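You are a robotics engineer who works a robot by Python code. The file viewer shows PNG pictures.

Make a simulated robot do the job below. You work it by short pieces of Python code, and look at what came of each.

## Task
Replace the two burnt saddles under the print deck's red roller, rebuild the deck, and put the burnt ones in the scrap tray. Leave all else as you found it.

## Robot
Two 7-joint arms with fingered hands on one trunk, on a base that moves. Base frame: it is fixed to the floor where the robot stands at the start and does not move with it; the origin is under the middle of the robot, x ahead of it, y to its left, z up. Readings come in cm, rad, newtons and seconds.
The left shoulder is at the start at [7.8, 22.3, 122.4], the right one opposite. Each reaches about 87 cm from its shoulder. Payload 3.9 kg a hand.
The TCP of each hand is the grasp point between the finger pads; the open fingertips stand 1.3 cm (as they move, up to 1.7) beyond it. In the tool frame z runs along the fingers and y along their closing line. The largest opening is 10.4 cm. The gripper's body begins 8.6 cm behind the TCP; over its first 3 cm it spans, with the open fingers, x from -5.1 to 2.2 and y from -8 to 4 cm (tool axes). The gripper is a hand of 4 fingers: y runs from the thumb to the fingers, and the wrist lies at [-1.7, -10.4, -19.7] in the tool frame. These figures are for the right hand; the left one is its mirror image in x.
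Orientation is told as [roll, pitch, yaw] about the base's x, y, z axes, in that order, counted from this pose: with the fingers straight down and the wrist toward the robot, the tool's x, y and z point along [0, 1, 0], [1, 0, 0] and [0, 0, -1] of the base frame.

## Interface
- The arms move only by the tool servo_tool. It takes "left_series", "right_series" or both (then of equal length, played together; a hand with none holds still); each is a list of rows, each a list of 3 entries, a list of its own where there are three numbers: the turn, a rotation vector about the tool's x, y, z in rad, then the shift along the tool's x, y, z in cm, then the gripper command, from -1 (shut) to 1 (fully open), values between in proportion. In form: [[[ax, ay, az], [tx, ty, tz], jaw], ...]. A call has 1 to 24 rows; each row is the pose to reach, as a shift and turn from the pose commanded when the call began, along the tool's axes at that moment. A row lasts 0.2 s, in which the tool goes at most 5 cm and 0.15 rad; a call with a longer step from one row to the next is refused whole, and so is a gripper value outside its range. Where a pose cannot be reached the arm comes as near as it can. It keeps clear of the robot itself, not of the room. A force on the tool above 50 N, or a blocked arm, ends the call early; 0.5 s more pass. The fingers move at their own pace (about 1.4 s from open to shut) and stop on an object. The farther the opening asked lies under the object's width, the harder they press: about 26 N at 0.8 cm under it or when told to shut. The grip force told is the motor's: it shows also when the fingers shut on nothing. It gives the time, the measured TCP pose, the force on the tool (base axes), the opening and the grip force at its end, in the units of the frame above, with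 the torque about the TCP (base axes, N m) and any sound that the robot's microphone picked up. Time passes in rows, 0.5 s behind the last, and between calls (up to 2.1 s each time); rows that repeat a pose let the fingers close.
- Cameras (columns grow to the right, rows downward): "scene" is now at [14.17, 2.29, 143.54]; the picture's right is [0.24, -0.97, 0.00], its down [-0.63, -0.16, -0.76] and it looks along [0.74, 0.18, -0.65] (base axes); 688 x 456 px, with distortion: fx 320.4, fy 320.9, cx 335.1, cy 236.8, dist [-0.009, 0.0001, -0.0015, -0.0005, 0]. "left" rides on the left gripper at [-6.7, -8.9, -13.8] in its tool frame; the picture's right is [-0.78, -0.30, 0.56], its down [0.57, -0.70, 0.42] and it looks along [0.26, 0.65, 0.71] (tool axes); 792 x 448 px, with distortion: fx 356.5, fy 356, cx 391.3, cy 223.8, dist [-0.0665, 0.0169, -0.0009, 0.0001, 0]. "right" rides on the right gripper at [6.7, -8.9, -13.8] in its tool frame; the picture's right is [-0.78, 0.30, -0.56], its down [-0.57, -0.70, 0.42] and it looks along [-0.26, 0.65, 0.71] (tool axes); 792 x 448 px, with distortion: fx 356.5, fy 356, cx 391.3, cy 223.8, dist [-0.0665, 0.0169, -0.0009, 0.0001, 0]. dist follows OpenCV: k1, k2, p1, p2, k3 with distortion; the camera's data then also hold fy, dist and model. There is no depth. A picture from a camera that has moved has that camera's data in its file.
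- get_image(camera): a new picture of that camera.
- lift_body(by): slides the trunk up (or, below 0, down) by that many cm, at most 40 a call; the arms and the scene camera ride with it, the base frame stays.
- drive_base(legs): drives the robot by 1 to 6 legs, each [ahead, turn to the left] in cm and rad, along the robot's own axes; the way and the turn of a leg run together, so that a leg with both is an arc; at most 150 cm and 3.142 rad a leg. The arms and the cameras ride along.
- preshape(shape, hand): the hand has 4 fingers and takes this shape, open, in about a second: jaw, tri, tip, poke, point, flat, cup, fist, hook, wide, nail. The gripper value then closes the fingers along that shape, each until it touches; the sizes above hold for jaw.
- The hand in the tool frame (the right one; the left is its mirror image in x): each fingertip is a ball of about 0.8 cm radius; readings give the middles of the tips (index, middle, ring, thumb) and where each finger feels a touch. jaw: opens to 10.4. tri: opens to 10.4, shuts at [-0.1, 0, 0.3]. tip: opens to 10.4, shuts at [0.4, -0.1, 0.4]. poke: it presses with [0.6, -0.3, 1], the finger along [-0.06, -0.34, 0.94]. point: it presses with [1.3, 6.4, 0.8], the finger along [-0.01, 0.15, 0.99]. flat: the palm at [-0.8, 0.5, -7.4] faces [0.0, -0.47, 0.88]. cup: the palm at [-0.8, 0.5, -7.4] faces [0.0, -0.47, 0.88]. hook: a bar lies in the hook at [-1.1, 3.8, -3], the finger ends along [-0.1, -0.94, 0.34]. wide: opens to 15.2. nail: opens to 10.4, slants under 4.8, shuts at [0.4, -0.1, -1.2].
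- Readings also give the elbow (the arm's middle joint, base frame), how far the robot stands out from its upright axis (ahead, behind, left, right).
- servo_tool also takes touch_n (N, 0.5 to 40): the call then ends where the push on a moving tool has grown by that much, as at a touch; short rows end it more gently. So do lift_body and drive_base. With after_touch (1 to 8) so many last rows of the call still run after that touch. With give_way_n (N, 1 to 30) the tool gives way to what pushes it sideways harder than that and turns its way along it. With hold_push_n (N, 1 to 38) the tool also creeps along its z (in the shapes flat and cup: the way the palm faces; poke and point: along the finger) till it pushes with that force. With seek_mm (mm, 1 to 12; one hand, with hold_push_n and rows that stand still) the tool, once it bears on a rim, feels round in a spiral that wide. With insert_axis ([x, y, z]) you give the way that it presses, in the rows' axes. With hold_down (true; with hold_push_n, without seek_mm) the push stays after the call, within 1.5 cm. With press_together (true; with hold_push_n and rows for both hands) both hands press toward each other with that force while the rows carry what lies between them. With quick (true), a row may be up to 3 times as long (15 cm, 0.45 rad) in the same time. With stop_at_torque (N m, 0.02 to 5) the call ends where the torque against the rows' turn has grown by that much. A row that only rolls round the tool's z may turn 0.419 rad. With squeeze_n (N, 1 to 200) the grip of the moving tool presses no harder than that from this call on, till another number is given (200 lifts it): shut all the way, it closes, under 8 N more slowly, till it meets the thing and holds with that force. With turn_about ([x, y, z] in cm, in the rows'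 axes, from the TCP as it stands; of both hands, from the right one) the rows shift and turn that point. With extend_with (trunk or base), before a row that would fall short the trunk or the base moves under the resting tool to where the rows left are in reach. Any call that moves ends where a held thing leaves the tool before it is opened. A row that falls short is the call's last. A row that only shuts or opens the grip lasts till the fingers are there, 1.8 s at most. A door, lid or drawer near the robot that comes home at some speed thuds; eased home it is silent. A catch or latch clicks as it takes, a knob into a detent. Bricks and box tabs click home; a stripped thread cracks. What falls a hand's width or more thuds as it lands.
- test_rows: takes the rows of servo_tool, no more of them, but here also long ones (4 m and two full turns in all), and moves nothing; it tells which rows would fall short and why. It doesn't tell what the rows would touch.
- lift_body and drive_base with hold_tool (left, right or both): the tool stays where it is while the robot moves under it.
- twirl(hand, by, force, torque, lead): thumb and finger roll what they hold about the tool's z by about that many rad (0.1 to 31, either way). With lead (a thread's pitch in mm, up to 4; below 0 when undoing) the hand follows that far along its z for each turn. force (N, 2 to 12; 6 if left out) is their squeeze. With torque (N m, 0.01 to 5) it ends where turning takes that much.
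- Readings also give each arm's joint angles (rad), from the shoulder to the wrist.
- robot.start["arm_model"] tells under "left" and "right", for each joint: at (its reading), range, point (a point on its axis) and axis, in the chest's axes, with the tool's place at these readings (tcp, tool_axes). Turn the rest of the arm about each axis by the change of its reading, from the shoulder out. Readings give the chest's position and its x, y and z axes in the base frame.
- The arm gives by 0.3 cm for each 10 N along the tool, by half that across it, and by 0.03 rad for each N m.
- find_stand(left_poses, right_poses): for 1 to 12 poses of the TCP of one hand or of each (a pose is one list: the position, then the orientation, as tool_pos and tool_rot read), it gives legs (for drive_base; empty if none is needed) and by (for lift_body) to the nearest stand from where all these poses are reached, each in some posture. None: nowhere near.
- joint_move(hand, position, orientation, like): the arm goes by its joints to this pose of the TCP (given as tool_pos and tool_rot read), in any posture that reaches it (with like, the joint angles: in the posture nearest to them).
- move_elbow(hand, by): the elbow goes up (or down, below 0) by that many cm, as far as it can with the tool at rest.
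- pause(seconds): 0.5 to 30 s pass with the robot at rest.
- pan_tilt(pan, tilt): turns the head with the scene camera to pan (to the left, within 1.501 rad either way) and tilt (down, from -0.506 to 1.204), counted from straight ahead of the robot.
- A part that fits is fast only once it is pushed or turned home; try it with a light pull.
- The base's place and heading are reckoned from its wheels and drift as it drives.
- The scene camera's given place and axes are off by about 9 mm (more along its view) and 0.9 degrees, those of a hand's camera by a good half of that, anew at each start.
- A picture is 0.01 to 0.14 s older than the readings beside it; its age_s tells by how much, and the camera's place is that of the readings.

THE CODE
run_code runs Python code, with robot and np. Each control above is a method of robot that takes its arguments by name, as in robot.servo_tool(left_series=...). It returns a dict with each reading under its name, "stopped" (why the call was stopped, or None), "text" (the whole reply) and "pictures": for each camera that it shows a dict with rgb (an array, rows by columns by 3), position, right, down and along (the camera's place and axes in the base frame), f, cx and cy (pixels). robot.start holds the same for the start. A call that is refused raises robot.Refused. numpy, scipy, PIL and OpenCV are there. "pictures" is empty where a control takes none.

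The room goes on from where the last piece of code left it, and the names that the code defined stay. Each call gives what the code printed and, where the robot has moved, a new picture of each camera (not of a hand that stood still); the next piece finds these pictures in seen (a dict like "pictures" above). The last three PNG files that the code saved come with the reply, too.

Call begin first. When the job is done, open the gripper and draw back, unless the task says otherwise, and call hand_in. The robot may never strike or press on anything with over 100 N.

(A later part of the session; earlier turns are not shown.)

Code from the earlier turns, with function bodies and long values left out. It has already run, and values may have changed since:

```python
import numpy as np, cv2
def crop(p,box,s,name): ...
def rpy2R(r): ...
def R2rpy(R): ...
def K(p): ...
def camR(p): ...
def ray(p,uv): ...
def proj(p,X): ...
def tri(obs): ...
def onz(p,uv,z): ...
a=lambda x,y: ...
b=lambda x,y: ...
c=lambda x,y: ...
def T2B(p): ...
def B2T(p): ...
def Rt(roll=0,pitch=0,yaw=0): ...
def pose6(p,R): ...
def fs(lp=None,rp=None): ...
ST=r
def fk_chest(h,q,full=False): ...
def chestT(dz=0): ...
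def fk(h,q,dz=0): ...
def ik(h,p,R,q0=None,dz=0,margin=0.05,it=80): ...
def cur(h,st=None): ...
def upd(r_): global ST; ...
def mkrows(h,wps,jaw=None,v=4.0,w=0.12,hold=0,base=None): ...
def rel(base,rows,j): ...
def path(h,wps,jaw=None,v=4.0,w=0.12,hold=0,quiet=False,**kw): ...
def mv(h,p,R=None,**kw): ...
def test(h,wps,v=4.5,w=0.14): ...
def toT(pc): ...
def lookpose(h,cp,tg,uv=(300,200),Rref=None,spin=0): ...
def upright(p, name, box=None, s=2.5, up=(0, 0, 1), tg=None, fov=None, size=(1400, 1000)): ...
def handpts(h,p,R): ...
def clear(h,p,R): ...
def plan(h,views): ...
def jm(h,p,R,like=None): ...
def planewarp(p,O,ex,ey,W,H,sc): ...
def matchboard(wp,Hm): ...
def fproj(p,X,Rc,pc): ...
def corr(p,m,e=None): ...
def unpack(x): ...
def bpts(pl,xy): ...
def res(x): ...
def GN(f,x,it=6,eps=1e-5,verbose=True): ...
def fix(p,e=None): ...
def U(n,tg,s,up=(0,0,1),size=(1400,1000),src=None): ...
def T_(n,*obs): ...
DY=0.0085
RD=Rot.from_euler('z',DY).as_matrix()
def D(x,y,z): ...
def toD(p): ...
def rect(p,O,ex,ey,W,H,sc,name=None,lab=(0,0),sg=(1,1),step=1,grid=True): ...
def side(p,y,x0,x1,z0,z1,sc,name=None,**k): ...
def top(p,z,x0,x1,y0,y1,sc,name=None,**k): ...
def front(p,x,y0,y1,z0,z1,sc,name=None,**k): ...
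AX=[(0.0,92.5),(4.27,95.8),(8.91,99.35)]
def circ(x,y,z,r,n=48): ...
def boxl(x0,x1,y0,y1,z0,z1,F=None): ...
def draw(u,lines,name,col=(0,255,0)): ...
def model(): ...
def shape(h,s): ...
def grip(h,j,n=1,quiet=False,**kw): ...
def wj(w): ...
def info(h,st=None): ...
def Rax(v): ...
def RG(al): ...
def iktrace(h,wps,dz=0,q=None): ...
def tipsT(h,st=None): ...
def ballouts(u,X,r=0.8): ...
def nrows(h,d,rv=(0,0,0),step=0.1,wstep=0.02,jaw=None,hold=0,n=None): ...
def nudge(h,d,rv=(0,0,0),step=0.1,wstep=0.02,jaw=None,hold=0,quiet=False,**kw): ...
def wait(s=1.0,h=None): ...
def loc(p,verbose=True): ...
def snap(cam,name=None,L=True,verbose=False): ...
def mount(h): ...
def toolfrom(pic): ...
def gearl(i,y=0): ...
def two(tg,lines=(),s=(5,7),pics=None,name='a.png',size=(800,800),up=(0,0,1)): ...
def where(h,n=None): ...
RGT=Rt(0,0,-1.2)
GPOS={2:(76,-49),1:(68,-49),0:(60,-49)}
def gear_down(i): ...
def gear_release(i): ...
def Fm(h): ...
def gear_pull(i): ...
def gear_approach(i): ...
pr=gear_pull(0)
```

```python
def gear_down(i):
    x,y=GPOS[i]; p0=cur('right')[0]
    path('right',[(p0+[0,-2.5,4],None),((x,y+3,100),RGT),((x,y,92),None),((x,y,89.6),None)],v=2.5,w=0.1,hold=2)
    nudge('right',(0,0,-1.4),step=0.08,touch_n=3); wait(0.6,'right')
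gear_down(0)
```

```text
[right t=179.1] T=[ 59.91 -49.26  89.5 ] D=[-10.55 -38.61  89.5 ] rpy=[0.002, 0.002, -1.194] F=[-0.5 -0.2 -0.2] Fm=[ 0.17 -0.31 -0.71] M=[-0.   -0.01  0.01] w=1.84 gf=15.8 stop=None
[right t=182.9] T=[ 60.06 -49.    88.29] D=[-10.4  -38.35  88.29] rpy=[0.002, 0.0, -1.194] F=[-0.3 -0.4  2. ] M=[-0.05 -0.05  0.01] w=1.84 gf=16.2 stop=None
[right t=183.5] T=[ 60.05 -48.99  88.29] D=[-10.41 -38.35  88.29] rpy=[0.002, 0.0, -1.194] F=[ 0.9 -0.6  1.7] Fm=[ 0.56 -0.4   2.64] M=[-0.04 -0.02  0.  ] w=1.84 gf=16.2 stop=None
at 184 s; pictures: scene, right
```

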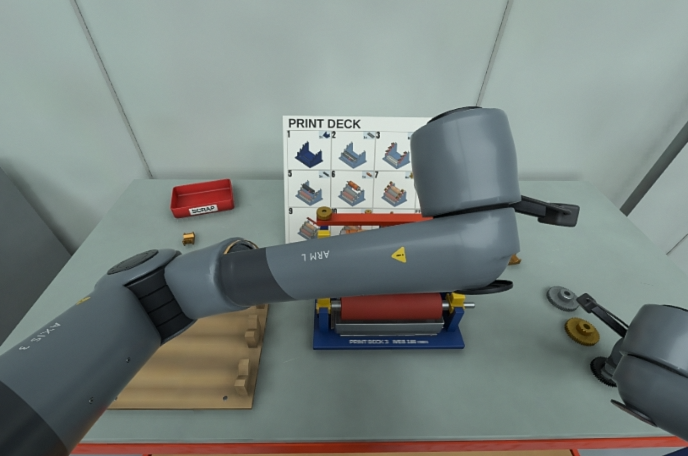

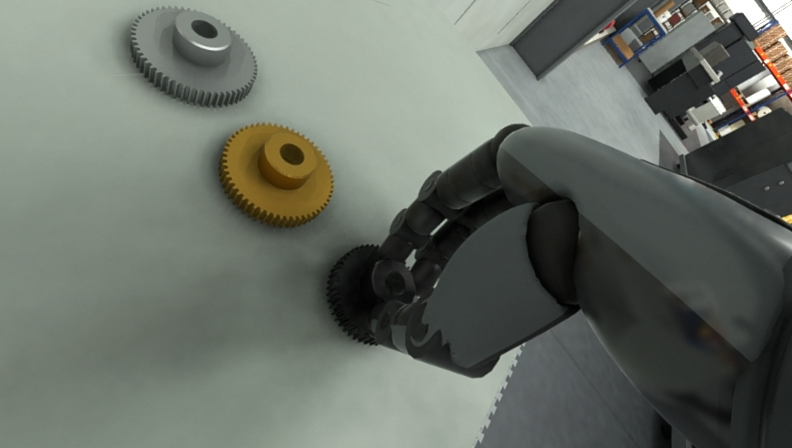

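```python
nudge('right',(0,0,0.1),hold=1,quiet=True)
gear_release(0)
nudge('right',(0,0,10),step=3)
def pinchframe(h,idx=(0.8,1.7,0.4),th=(-0.05,-1.9,0.24)):
    sx=np.array([1 if h=='right' else -1,1,1]); a_=np.array(idx)*sx; b_=np.array(th)*sx
    y=(a_-b_)/np.linalg.norm(a_-b_); z=np.array([0,0,1.]); z-=y*(y@z); z/=np.linalg.norm(z)
    return (a_+b_)/2,np.array([np.cross(y,z),y,z]).T
def pinchpose(h,c,yaw,tilt=0,lean=0,frame=None):
    """c: pinch middle (table frame); yaw of the thumb->index line; tilt: index end lower; lean: turn about the pinch line"""
    mid,Pf=frame or pinchframe(h)
    Rp=Rt(0,0,yaw)@Rax([-tilt*-1*0+0,0,0])
    Rp=Rp@Rax([tilt,0,0])@Rax([0,lean,0])
    R=Rp@Pf.T; return np.array(c,float)-R@mid,R
p,R=pinchpose('right',D(8.91,12,102),np.pi/2+DY,0.1,0.15); mid,Pf=pinchframe('right')
print(R2rpy(R),'pinch line',R@Pf[:,1],'z',R[:,2])
p,R=pinchpose('left',D(8.91,-12,102),-np.pi/2+DY,0.1,-0.15); mid,Pf=pinchframe('left')
print(R2rpy(R),'pinch line',R@Pf[:,1],'z',R[:,2])
for h,s in (('right',1),('left',-1)):
    W=[]
    for c_ in [D(8.91,12*s,112),D(8.91,12*s,102),D(0,12*s,105),D(0,12*s,95),(59,-11.5+17.5*s,100),(59,-11.5+17.5*s,89),(59,-11.5+3.5*s,89)]:
        W.append(pinchpose(h,c_,s*np.pi/2+DY,0.1,0))
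    if h=='right': W=[((66,-30,112),Rt())]+W
    iktrace(h,W)
    if h=='left': test(h,W)
```

```text
[right t=187.8] T=[ 59.99 -48.95  93.15] D=[-10.47 -38.31  93.15] rpy=[0.002, 0.002, -1.194] F=[-0.2 -0.2 -0.2] M=[ 0.02  0.   -0.04] w=3.74 gf=0.0 stop=None
[right t=189.1] T=[ 60.01 -49.18 103.28] D=[-10.45 -38.53 103.28] rpy=[0.002, 0.002, -1.194] F=[-0.1 -0.3  0. ] M=[-0.05  0.02  0.  ] w=3.74 gf=0.1 stop=None
[0.13 0.09 1.34] pinch line [-0.01  0.99 -0.1 ] z [-0.15 -0.06 -0.99]
[-0.13  0.09 -1.33] pinch line [ 0.01 -0.99 -0.1 ] z [-0.15  0.05 -0.99]
[ 66. -30. 112.] [0. 0. 0.] [-1.1   1.73  1.29  2.46  1.41 -1.09  0.91] err 2.53 elbow [ 26.14 -50.05 129.71] wrist [ 56.33 -31.95 131.93]
[ 79.33   1.55 112.32] [-0.01  0.06  1.35] [-1.1   2.52  1.42  1.96  2.21 -0.7  -0.37] err 13.52 elbow [ 44.67 -39.92 136.79] wrist [ 69.65 -15.57 132.18]
[ 79.33   1.55 102.32] [-0.01  0.06  1.35] [-1.1   2.52  1.23  2.09  2.09 -0.48 -0.35] err 15.89 elbow [ 44.83 -40.17 136.29] wrist [ 68.23 -16.61 124.56]
[ 70.42   1.47 105.32] [-0.01  0.06  1.35] [-1.1   2.52  1.32  2.18  2.04 -0.57 -0.19] err 13.18 elbow [ 44.76 -40.04 136.53] wrist [ 65.12 -13.19 126.23]
[70.42  1.47 95.32] [-0.01  0.06  1.35] [-1.1   2.52  1.06  2.3   1.74 -0.32 -0.05] err 12.36 elbow [ 44.88 -40.42 135.88] wrist [ 63.08 -15.53 118.73]
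[ 59.39   6.03 100.32] [-0.01  0.06  1.35] [-1.1   2.52  1.25  2.46  1.66 -0.43  0.23] err 10.99 elbow [ 44.82 -40.14 136.33] wrist [ 57.31 -10.26 122.34]
[59.39  6.03 89.32] [-0.01  0.06  1.35] [-1.1   2.52  0.76  2.46  0.57 -0.12  0.94] err 15.26 elbow [ 44.81 -40.98 135.18] wrist [ 55.47 -14.76 114.52]
[59.39 -7.97 89.32] [-0.01  0.06  1.35] [-1.1   2.52  0.69  2.43  1.14 -0.15  0.32] err 11.87 elbow [ 44.76 -41.13 135.03] wrist [ 57.79 -18.99 110.92]
[ 79.53 -22.51 112.32] [ 0.01  0.06 -1.33] [ 1.5   0.08 -0.78  1.12  1.26 -1.38 -0.12] err 0.0 elbow [ 58.96  13.66 120.78] wrist [ 78.68 -13.1  132.55]
[ 79.53 -22.51 102.32] [ 0.01  0.06 -1.33] [ 1.32  0.07 -0.88  1.17  1.18 -1.24 -0.14] err 0.0 elbow [ 58.31  14.77 115.45] wrist [ 78.68 -13.1  122.55]
[ 70.62 -22.59 105.32] [ 0.01  0.06 -1.33] [ 1.23  0.16 -0.91  1.59  1.09 -1.37  0.15] err 0.0 elbow [ 58.33  17.87 113.46] wrist [ 69.77 -13.18 125.54]
[ 70.62 -22.59  95.32] [ 0.01  0.06 -1.33] [ 1.09  0.15 -1.04  1.55  0.98 -1.21  0.11] err 0.0 elbow [ 56.59  18.81 109.08] wrist [ 69.77 -13.18 115.54]
[ 59.39 -29.03 100.32] [ 0.01  0.06 -1.33] [ 1.16 -0.01 -1.1   1.69  0.86 -1.34  0.41] err 0.0 elbow [ 55.95  13.82 110.  ] wrist [ 58.54 -19.62 120.54]
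[ 59.39 -29.03  89.32] [ 0.01  0.06 -1.33] [ 1.01 -0.   -1.28  1.59  0.74 -1.14  0.38] err 0.0 elbow [ 53.93  15.01 105.99] wrist [ 58.54 -19.62 109.54]
[ 59.39 -15.03  89.32] [ 0.01  0.06 -1.33] [ 0.84  0.44 -1.24  2.07  0.74 -1.18  0.34] err 0.0 elbow [ 52.89  28.66 104.43] wrist [ 58.54  -5.62 109.54]
every row is in reach
left fingertips at the last pose, as now bent (base frame): [[63.0, -3.7, 88.6], [65.1, -2.6, 88.5], [67.2, -1.5, 88.9], [58.2, 7.2, 89.5]]
at 189 s; pictures: scene, right
```

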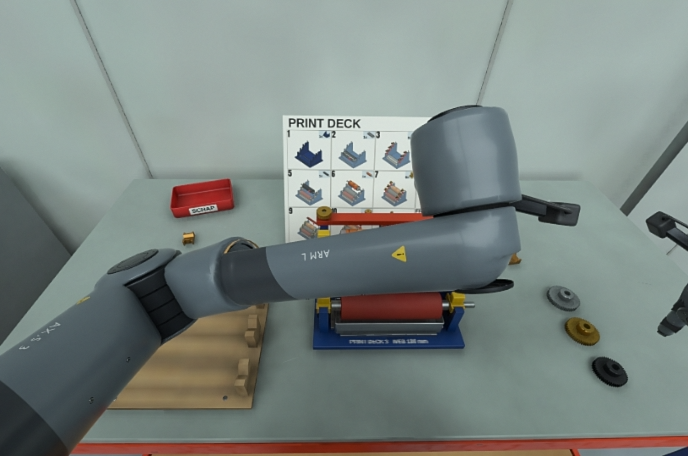

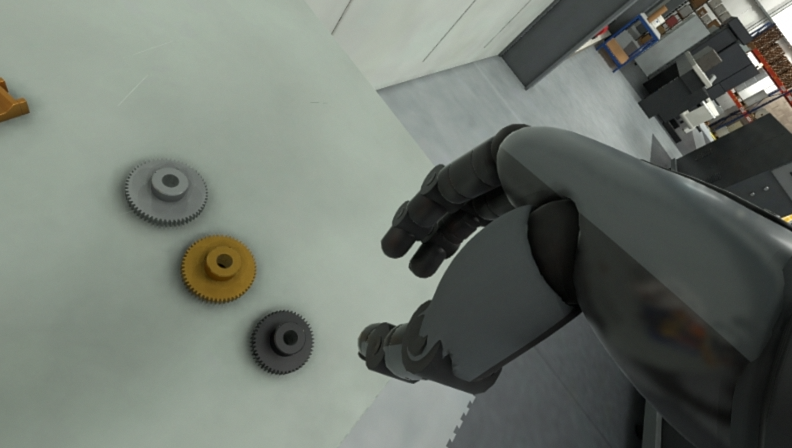

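```python
def pinchpose(h,c,yaw,tilt=0,lean=0,frame=None):
    mid,Pf=frame or pinchframe(h); s=1 if h=='right' else -1
    Rp=Rt(0,0,yaw)@Rax([tilt,0,0])@Rax([0,-s*lean,0])
    R=Rp@Pf.T; return np.array(c,float)-R@mid,R
pO,RO=lookpose('right',D(-2,-39,110),D(6,-12,98),(230,220),spin=-0.3); print(pO,R2rpy(RO),clear('right',pO,RO))
path('right',[((72,-48,104),Rt(0,0,-0.5)),(pO,RO)],v=3.5)
print(B2T(ST['right_elbow']),ST['right_joint angles'])
shape('left','tip'); grip('left',wj(2.7),n=2)
p,R=pinchpose('left',D(8.91,-12,107),-np.pi/2+DY,0.1,0.12)
path('left',[(p+[-2,0,5],R),(p,R)],v=3,hold=2); print(B2T(ST['left_elbow']),ST['left_joint angles'])
def capl(i,s,dz=0,dx=0,dy=0):
    x,z=AX[i]; x+=dx; z+=dz; y=12*s+dy
    return boxl(x-.6,x+.6,y-1,y+1,z+1.4,z+3.2)+boxl(x-1.7,x+1.7,y-1.2,y+1.2,z,z+1.4)
def tipsC(h,pic):
    p,R=toolfrom(pic); return p+np.array(ST[h+'_fingertips'])@R.T
pl_=where('left'); pr=snap('right',verbose=True); X=tipsC('left',pl_); print(toD(X[0]),toD(X[3]))
two(D(8.9,-12,104),lambda u:capl(2,-1)+ballouts(u,X[[0,3]]),s=(6,4))
```

```text
[ 78.62 -39.22 100.02] [ 0.65 -0.43  0.59] 8.2
[right t=193.3] T=[ 78.76 -38.99  99.58] D=[  8.39 -28.51  99.58] rpy=[0.643, -0.425, 0.588] F=[ 0.8 -0.  -0.7] M=[0.02 0.   0.  ] w=3.74 gf=0.1 stop=None
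[ 40.08 -46.57 109.33] [0.368, 1.03, 0.042, 1.227, 2.14, -1.424, -0.686]
left tip [[-1.18, 5.78, 0.33], [1.07, -0.32, -4.35], [2.98, -0.78, -5.04], [-0.05, -6.0, 0.08]] 9.82
[left t=196.2] T=[ 70.89 -16.12 112.26] D=[  0.71  -5.56 112.26] rpy=[-0.019, -0.205, -0.296] F=[0.7 1.1 0.7] Fm=[ 0.04 -0.09  0.03] M=[0.   0.   0.01] w=2.71 gf=0.0 stop=None
   tips [[-0.93, 2.04, 0.42], [1.14, -0.28, -4.56], [3.07, -0.69, -5.44], [-0.05, -2.19, 0.26]]
[left t=199.0] T=[ 79.43 -22.42 107.19] D=[  9.2  -11.94 107.19] rpy=[0.129, 0.029, -1.338] F=[-0.1  0.  -0.2] Fm=[ 0.25  0.1  -0.36] M=[ 0.   -0.02  0.  ] w=2.7 gf=0.1 stop=None
[ 59.17  16.19 117.69] [1.382, 0.15, -0.918, 1.304, 1.154, -1.241, -0.073]
   cam* D=[  9.23 -12.08 107.25] rpy=[0.129, 0.03, -1.338]
  loc right: n=87 rms=0.10 shift=[-0.06 -0.05  0.12] rot=[-0.0001, 0.0007, 0.0]
[  8.83 -14.25 106.65] [  8.73  -9.95 107.05]
at 199 s; pictures: scene, right, left, a.png
```

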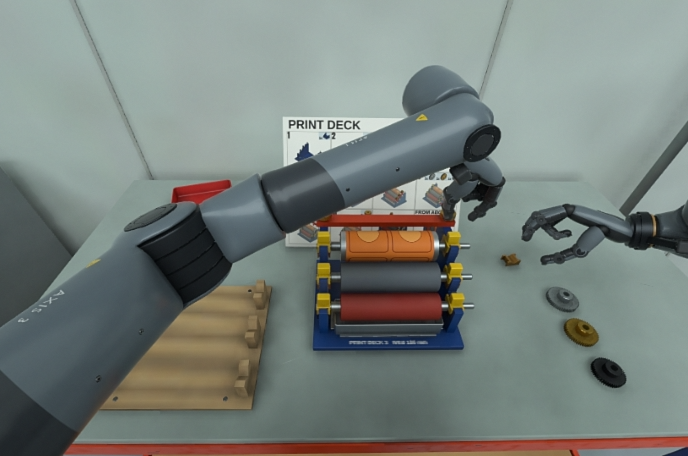

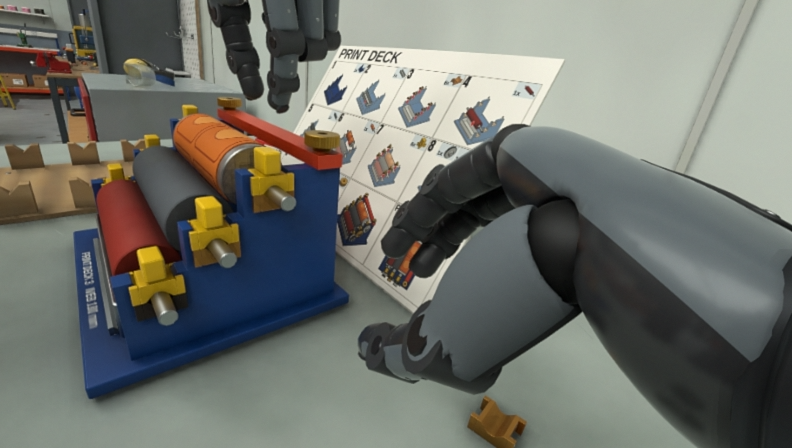

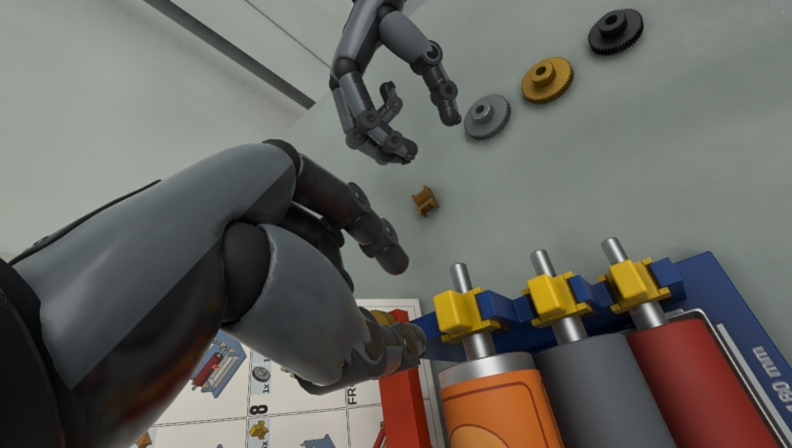

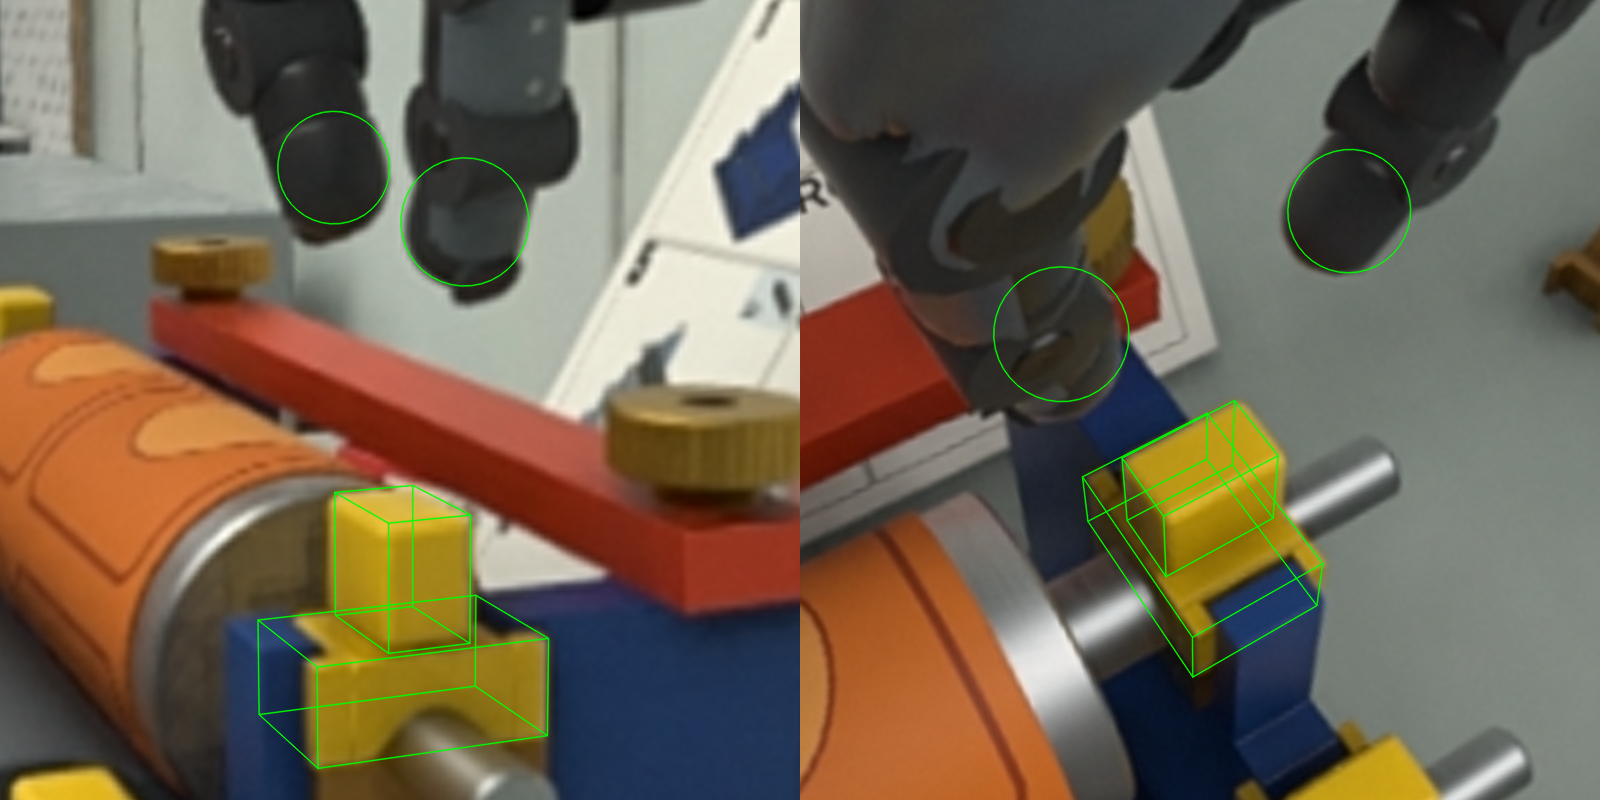

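```python
nudge('left',(0.08,0,-3.3),step=0.6,touch_n=3)
nudge('left',(0,0,-1.55),step=0.12,touch_n=2.5,hold=3)
pl_=where('left'); pr=snap('right',verbose=True); X=tipsC('left',pl_); print(toD(X[0]),toD(X[3]),ST.get('left_touch'))
two(D(8.9,-12,103),lambda u:capl(2,-1)+ballouts(u,X[[0,3]]),s=(7,5))
```

```text
[left t=200.7] T=[ 79.62 -22.44 103.82] D=[  9.39 -11.96 103.82] rpy=[0.129, 0.03, -1.339] F=[-0.2  0.2 -1.1] M=[-0.02 -0.    0.01] w=2.7 gf=0.0 stop=None
   >> stopped in row 14 (left hand): the force on the tool changed by as much as was asked; the commanded pose now lies on the row's line, as far along as the tool got
[left t=204.1] T=[ 79.47 -22.55 102.44] D=[  9.24 -12.07 102.44] rpy=[0.129, 0.03, -1.339] F=[ 0.2 -3.2  0. ] M=[-0.    0.02  0.02] w=2.69 gf=0.0 stop=stopped in row 14 (left hand): the force on the tool changed by as much as was asked; the commanded pose now lies on the row's line, as far along as the tool got
   cam* D=[  9.16 -12.11 102.52] rpy=[0.129, 0.03, -1.338]
  loc right: n=81 rms=0.10 shift=[-0.06 -0.05  0.13] rot=[0.0002, 0.0008, 0.0002]
[  8.77 -14.28 101.93] [  8.71  -9.96 102.33] [None, None, None, [0.13, -2.99, 0.26]]
at 204 s; pictures: scene, left, a.png
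```

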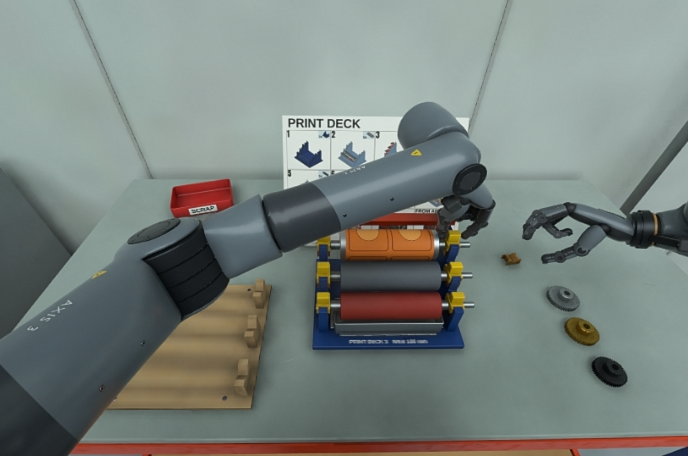

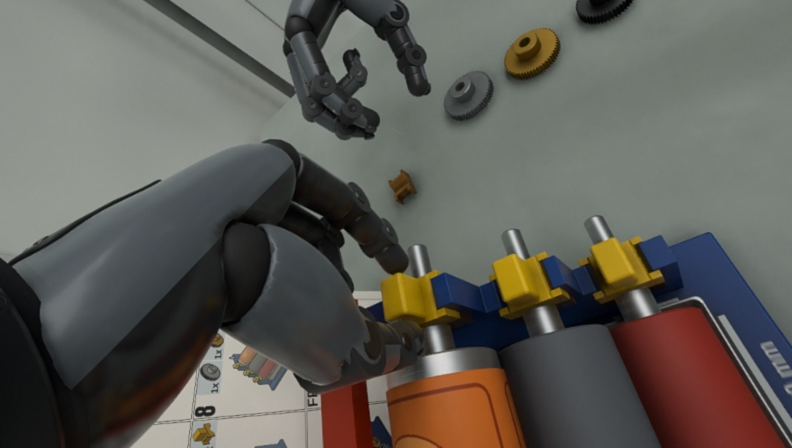

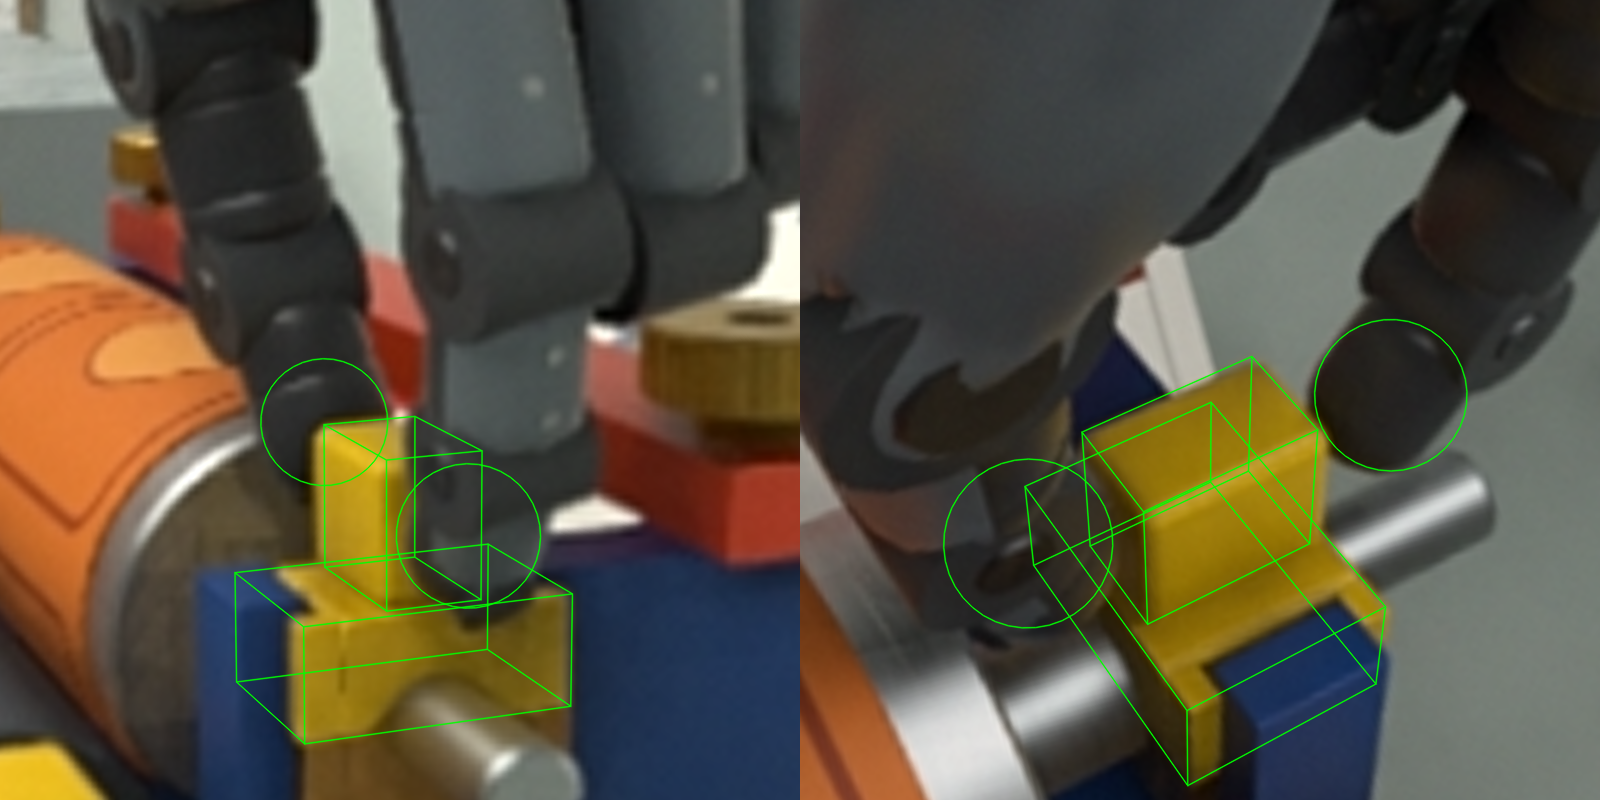

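```python
grip('left',wj(2.3),n=2)
nudge('left',(0.12,0.03,-0.28),step=0.07,touch_n=2.5,hold=3)
pl_=where('left'); X=tipsC('left',pl_); print(toD(X[0]),toD(X[3]),ST.get('left_touch'))
grip('left',-1,n=5,squeeze_n=16); print(ST.get('left_touch'))
pl_=where('left'); pr=snap('right'); X=tipsC('left',pl_); print(toD(X[0]),toD(X[3]))
two(D(8.9,-12,103),lambda u:capl(2,-1)+ballouts(u,X[[0,3]]),s=(7,5))
```

```text
[left t=205.2] T=[ 79.56 -22.34 102.42] D=[  9.33 -11.86 102.42] rpy=[0.129, 0.03, -1.339] F=[-0.7 -0.9 -0.8] Fm=[ 0.22 -1.31  0.37] M=[ 0.02 -0.02  0.03] w=2.25 gf=0.1 stop=None
   tips [[-0.81, 1.92, 0.52], [1.14, -0.41, -4.46], [3.07, -0.69, -5.44], [0.02, -1.91, 0.35]]
   >> stopped in row 8 (left hand): the force on the tool changed by as much as was asked; the commanded pose now lies on the row's line, as far along as the tool got
[left t=207.8] T=[ 79.46 -22.43 102.24] D=[  9.22 -11.95 102.24] rpy=[0.129, 0.031, -1.337] F=[-0.5 -1.8  2.1] Fm=[-0.22 -2.39  1.65] M=[0.01 0.01 0.02] w=2.51 gf=0.1 stop=stopped in row 8 (left hand): the force on the tool changed by as much as was asked; the commanded pose now lies on the row's line, as far along as the tool got
   cam* D=[  9.36 -12.09 102.24] rpy=[0.129, 0.03, -1.339]
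[  9.01 -14.08 101.74] [  9.   -10.21 101.95] [None, None, None, [0.15, -3.02, 0.12]]
[left t=209.7] T=[ 79.48 -22.45 102.24] D=[  9.25 -11.97 102.24] rpy=[0.13, 0.028, -1.336] F=[-1.4 -0.4 -0.5] Fm=[-0.59 -0.84  0.19] M=[-0.05 -0.06  0.03] w=1.75 gf=15.9 stop=None
   tips [[-0.8, 1.51, 0.37], [1.1, -0.28, -5.55], [2.98, -0.56, -6.52], [0.1, -1.57, 0.21]]
[[-0.75, 1.17, 0.42], None, None, [-0.09, -0.96, 0.18]]
   cam D=[  9.3  -11.96 102.35] rpy=[0.13, 0.029, -1.337]
[  8.91 -13.59 101.83] [  9.07 -10.4  102.2 ]
at 210 s; pictures: scene, left, a.png
```

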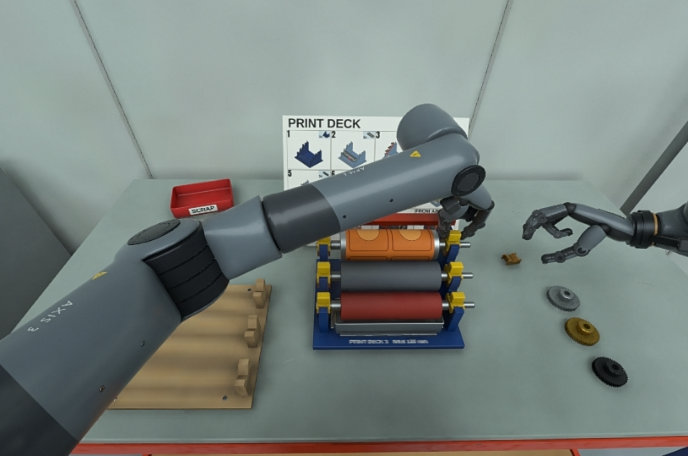

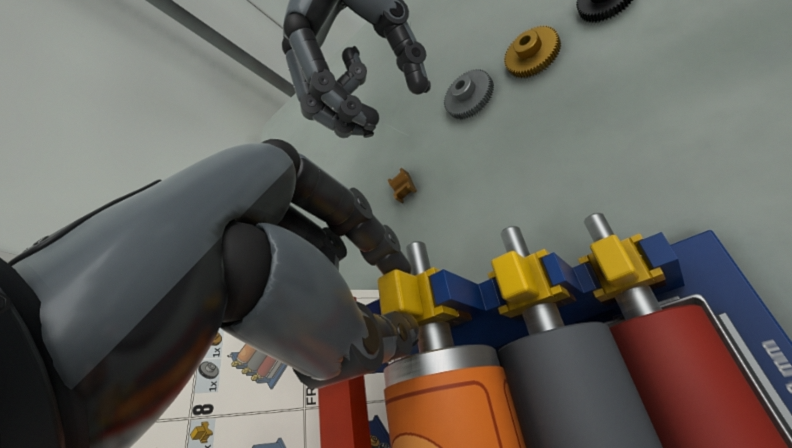

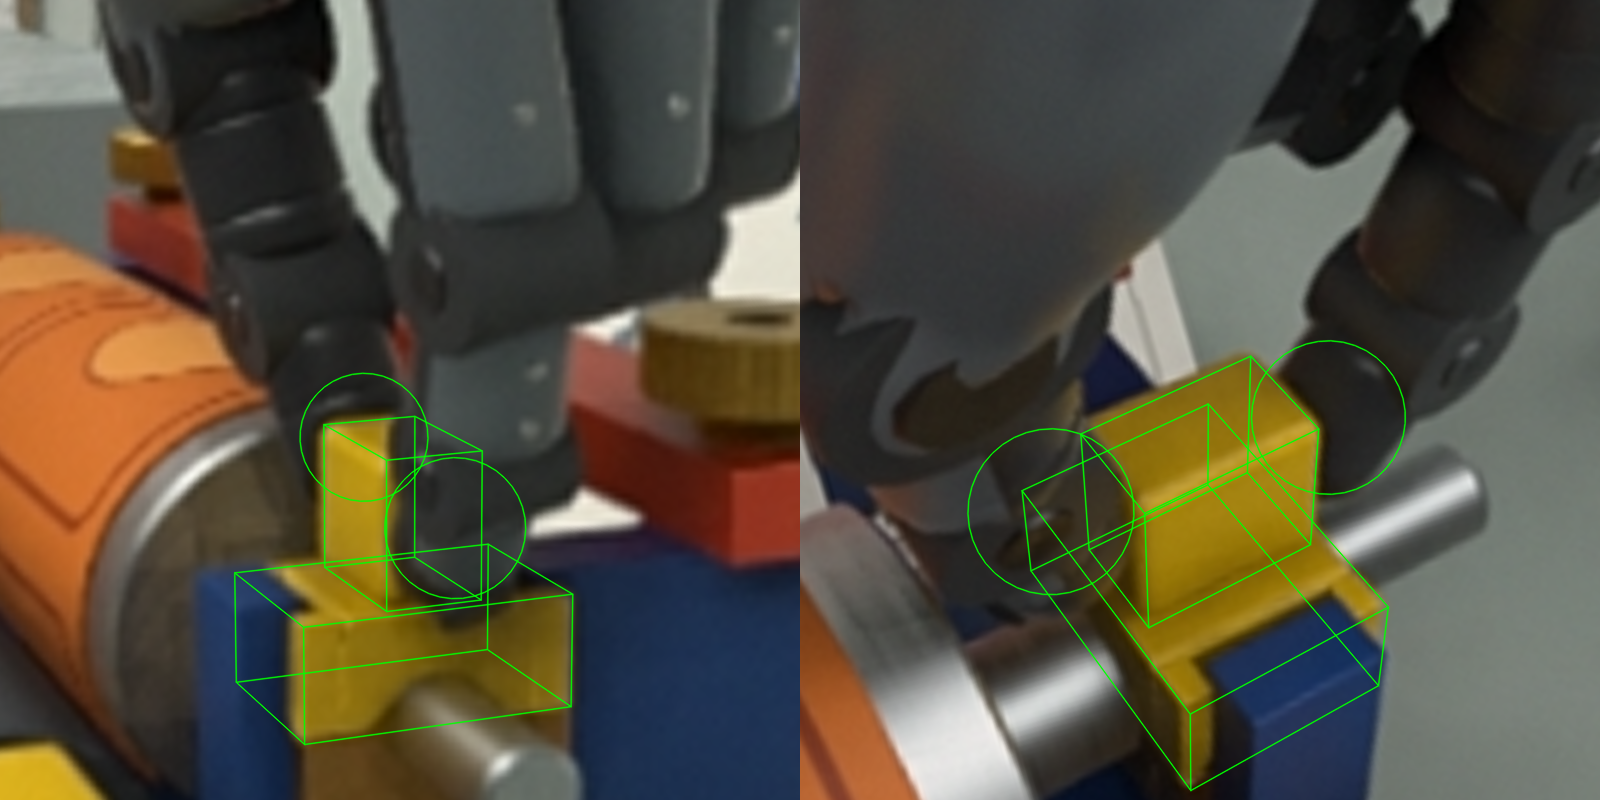

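```python
def lift_free(h,total=2.4,first=0.3,maxF=14):
    for k in range(8):
        nudge(h,(0,0,first),step=0.08,hold=3,touch_n=12); f=Fm(h)
        if f[2]<-maxF: print('too hard'); return False
        if k>=1 and f[2]>-2.5: break
    nudge(h,(0,0,total),step=0.2,hold=4,touch_n=6); return True
lift_free('left',3.0)
pl_=where('left'); pr=snap('right'); dz=toD(toolfrom(pl_)[0])[2]-102.26; print(ST['left_touch'])
two(D(8.9,-12,104),lambda u:capl(2,-1,dz),s=(6,4.5))
```

```text
[left t=211.2] T=[ 79.69 -22.5  102.54] D=[  9.45 -12.02 102.54] rpy=[0.129, 0.029, -1.339] F=[-1.8 -0.6 -1.5] Fm=[-0.93 -0.8  -2.37] M=[0.   0.   0.02] w=1.71 gf=16.1 stop=None
[left t=213.1] T=[ 79.56 -22.59 102.88] D=[  9.32 -12.11 102.88] rpy=[0.13, 0.029, -1.337] F=[-1.5 -0.4 -1.3] Fm=[-0.58 -1.35 -0.77] M=[-0.02  0.02  0.06] w=1.71 gf=16.2 stop=None
[left t=217.1] T=[ 79.6  -22.5  105.87] D=[  9.37 -12.02 105.87] rpy=[0.128, 0.03, -1.338] F=[-1.  -0.1  0.3] Fm=[-0.18  0.21 -0.15] M=[-0.01 -0.01  0.04] w=1.69 gf=15.7 stop=None
   cam* D=[  9.28 -12.06 105.86] rpy=[0.129, 0.029, -1.338]
[[-0.72, 1.08, 0.35], None, None, [-0.06, -1.0, 0.2]]
at 217 s; pictures: scene, left, a.png
```

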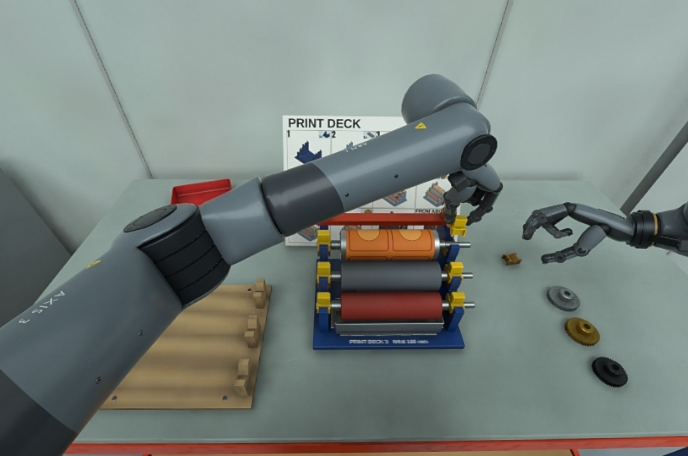

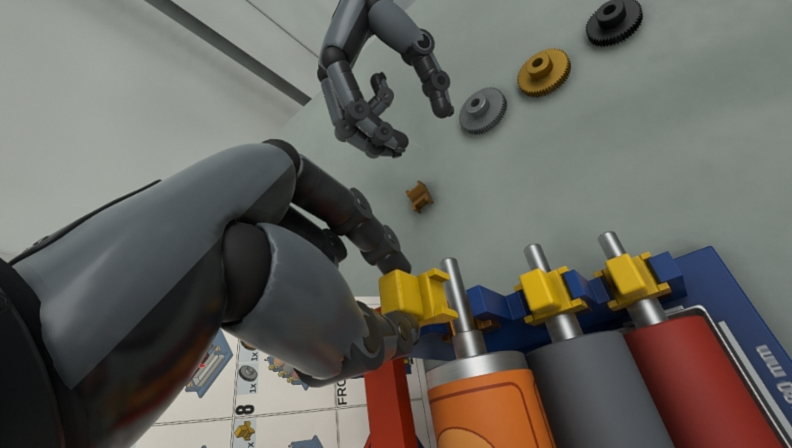

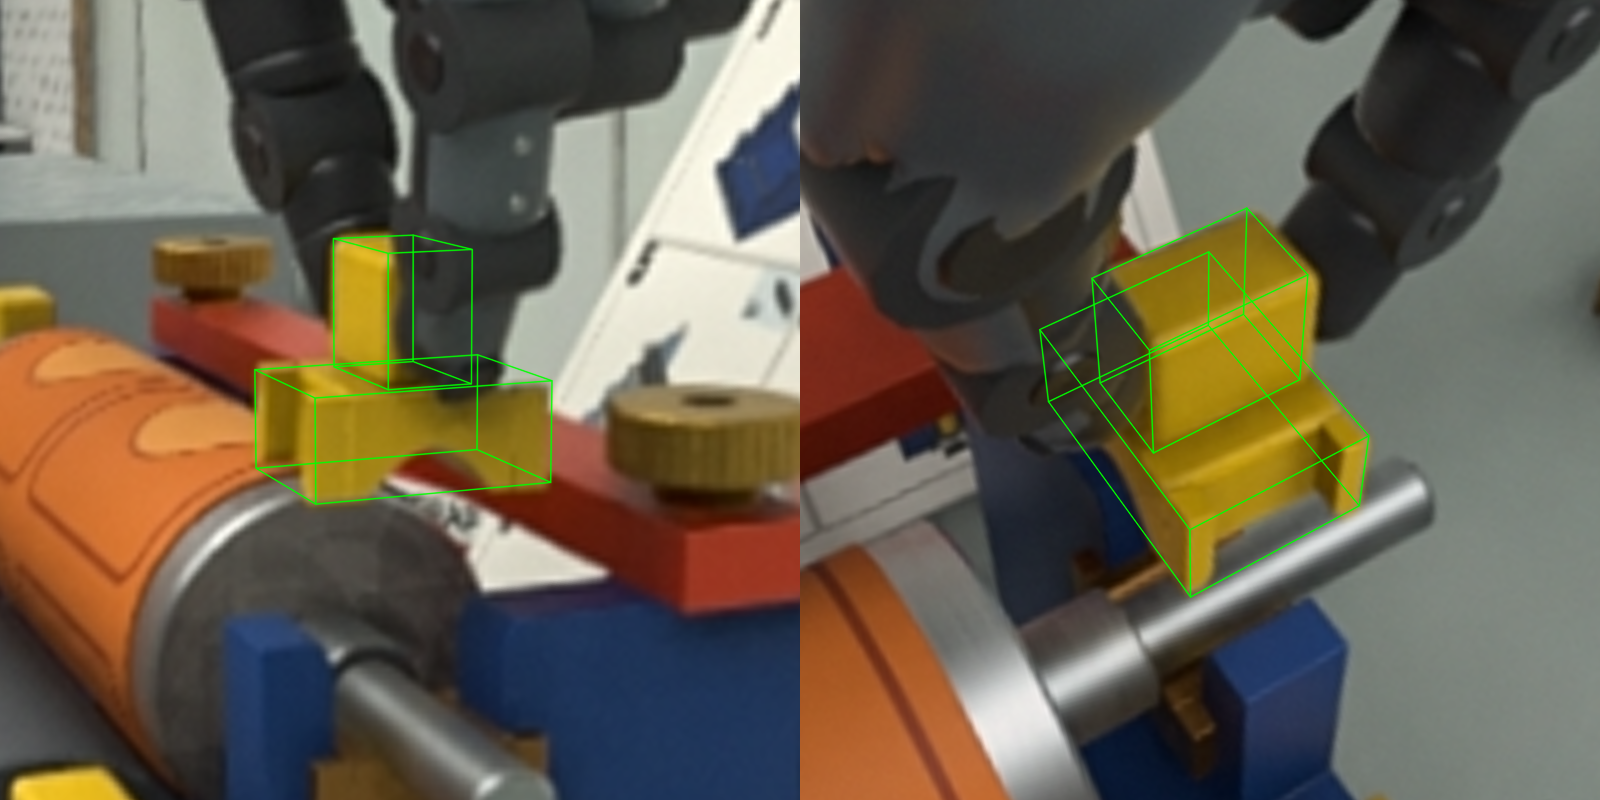

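```python
CPOS={(2,-1):(59,-29),(1,-1):(59,-22),(0,-1):(59,-15),(2,1):(59,6),(1,1):(59,-1),(0,1):(59,-8)}
CREC={}
def cap_down(h,i,s,hz=2.9):
    p0,R=cur(h); x,y=CPOS[(i,s)]; zc=max(p0[2]+1,100)
    path(h,[(p0+[0,0,1],None),((x+2,y,zc),None),((x,y,93),None),((x,y,86.3+hz+0.9),None)],v=3,hold=2,quiet=True)
    nudge(h,(0,0,-1.6),step=0.07,touch_n=2); wait(0.6,h)
def cap_release(h,i,s):
    CREC[(i,s)]=cur(h); snap(h,f'c{i}{s}_down',L=False)
    grip(h,wj(2.9),n=2,quiet=True); nudge(h,(0,0,4),step=0.7); return snap(h,f'c{i}{s}_lies',L=False)
cap_down('left',2,-1); print(B2T(ST['left_elbow']))
```

```text
>> stopped in row 23 (left hand): the force on the tool changed by as much as was asked; the commanded pose now lies on the row's line, as far along as the tool got
[left t=225.6] T=[ 59.   -28.94  88.85] D=[-11.29 -18.29  88.85] rpy=[0.128, 0.03, -1.338] F=[-0.1  0.   1. ] M=[-0.01 -0.01  0.04] w=1.87 gf=16.3 stop=stopped in row 23 (left hand): the force on the tool changed by as much as was asked; the commanded pose now lies on the row's line, as far along as the tool got
[left t=226.2] T=[ 59.   -28.95  88.85] D=[-11.29 -18.3   88.85] rpy=[0.128, 0.03, -1.338] F=[ 0.4 -0.   1.1] Fm=[ 0.14 -0.06  0.88] M=[-0.   -0.01  0.03] w=1.84 gf=16.1 stop=None
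[ 55.96  15.53 108.81]
at 226 s; pictures: scene, left
```

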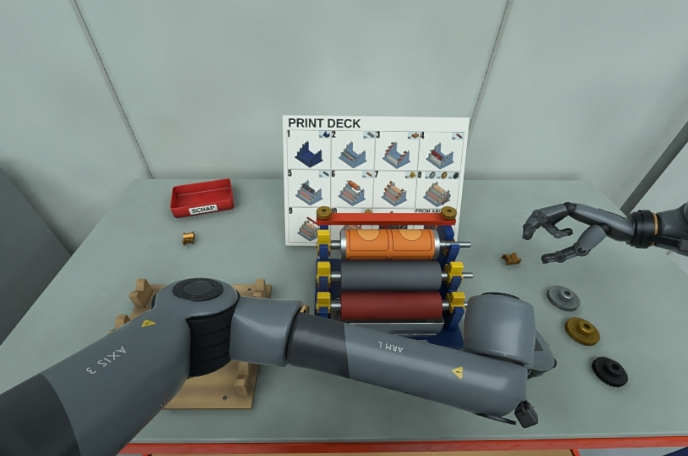

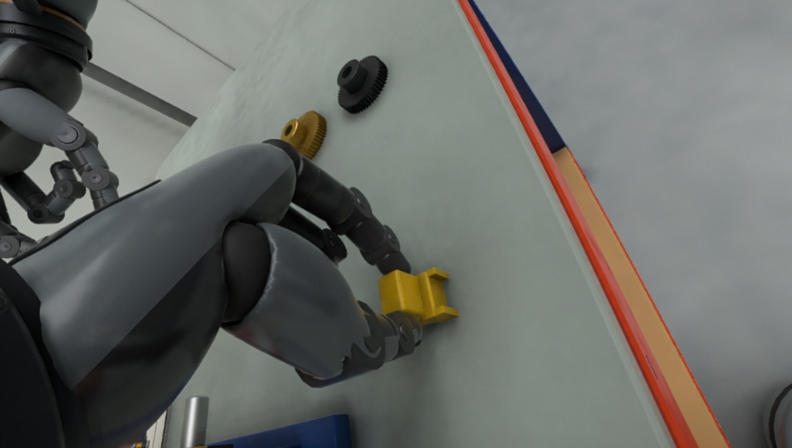

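```python
def cap_approach(h,i,s,w0=2.4,zoff=2.6,dy=0.0,obs=None):
    x,z=AX[i]; tgt=np.array([x,12*s+dy,z+zoff]); p0,R0_=cur(h)
    p,R=pinchpose(h,D(*tgt),s*np.pi/2+DY,0.1,0.12)
    zc=max(z+9,104)
    path(h,[(np.r_[p0[:2],max(p0[2],zc-3)],None),(np.r_[p[:2],zc],R),(p+[0,0,3.2],R)],v=3.5,hold=2,jaw=wj(w0),quiet=True)
    pic=snap(h); pc,Rc=toolfrom(pic); pr_,_=cur(h); pe=0.75*pc+0.25*pr_ if pic.get('loc') else 0.5*(pc+pr_)
    e=RD.T@(p-pe); print('loc',pic.get('loc'),'err',e)
    nudge(h,(e[0],e[1],e[2]+1.5),step=0.4,touch_n=3,quiet=True)
    nudge(h,(0,0,-1.5),step=0.12,touch_n=3,hold=3)
    pic=where(h); X=tipsC(h,pic); print('tips',toD(X[0]),toD(X[3]),ST.get(h+'_touch')); return pic,X
cap_release('left',2,-1)
pl_,X=cap_approach('left',1,-1,dy=-0.05); pr=snap('right')
two(D(4.3,-12,99.5),lambda u:capl(1,-1)+ballouts(u,X[[0,3]]),s=(7,5))
```

```text
[left t=229.4] T=[ 58.98 -28.85  92.8 ] D=[-11.3 -18.2  92.8] rpy=[0.128, 0.03, -1.338] F=[-0.6 -1.1  0.6] M=[-0.    0.03 -0.02] w=3.03 gf=0.1 stop=None
loc None err [ 0.17 -0.08 -3.18]
[left t=236.6] T=[ 74.94 -22.72  98.86] D=[  4.71 -12.2   98.86] rpy=[0.128, 0.03, -1.338] F=[0.1 0.6 0.4] Fm=[-0.    0.75  0.62] M=[ 0.03 -0.02 -0.02] w=2.49 gf=0.1 stop=None
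   cam D=[  4.73 -12.16  98.86] rpy=[0.129, 0.029, -1.338]
tips [  4.43 -14.23  98.32] [  4.34 -10.08  98.67] [None, None, None, [-0.09, -1.29, 0.32]]
at 237 s; pictures: scene, left, a.png
```

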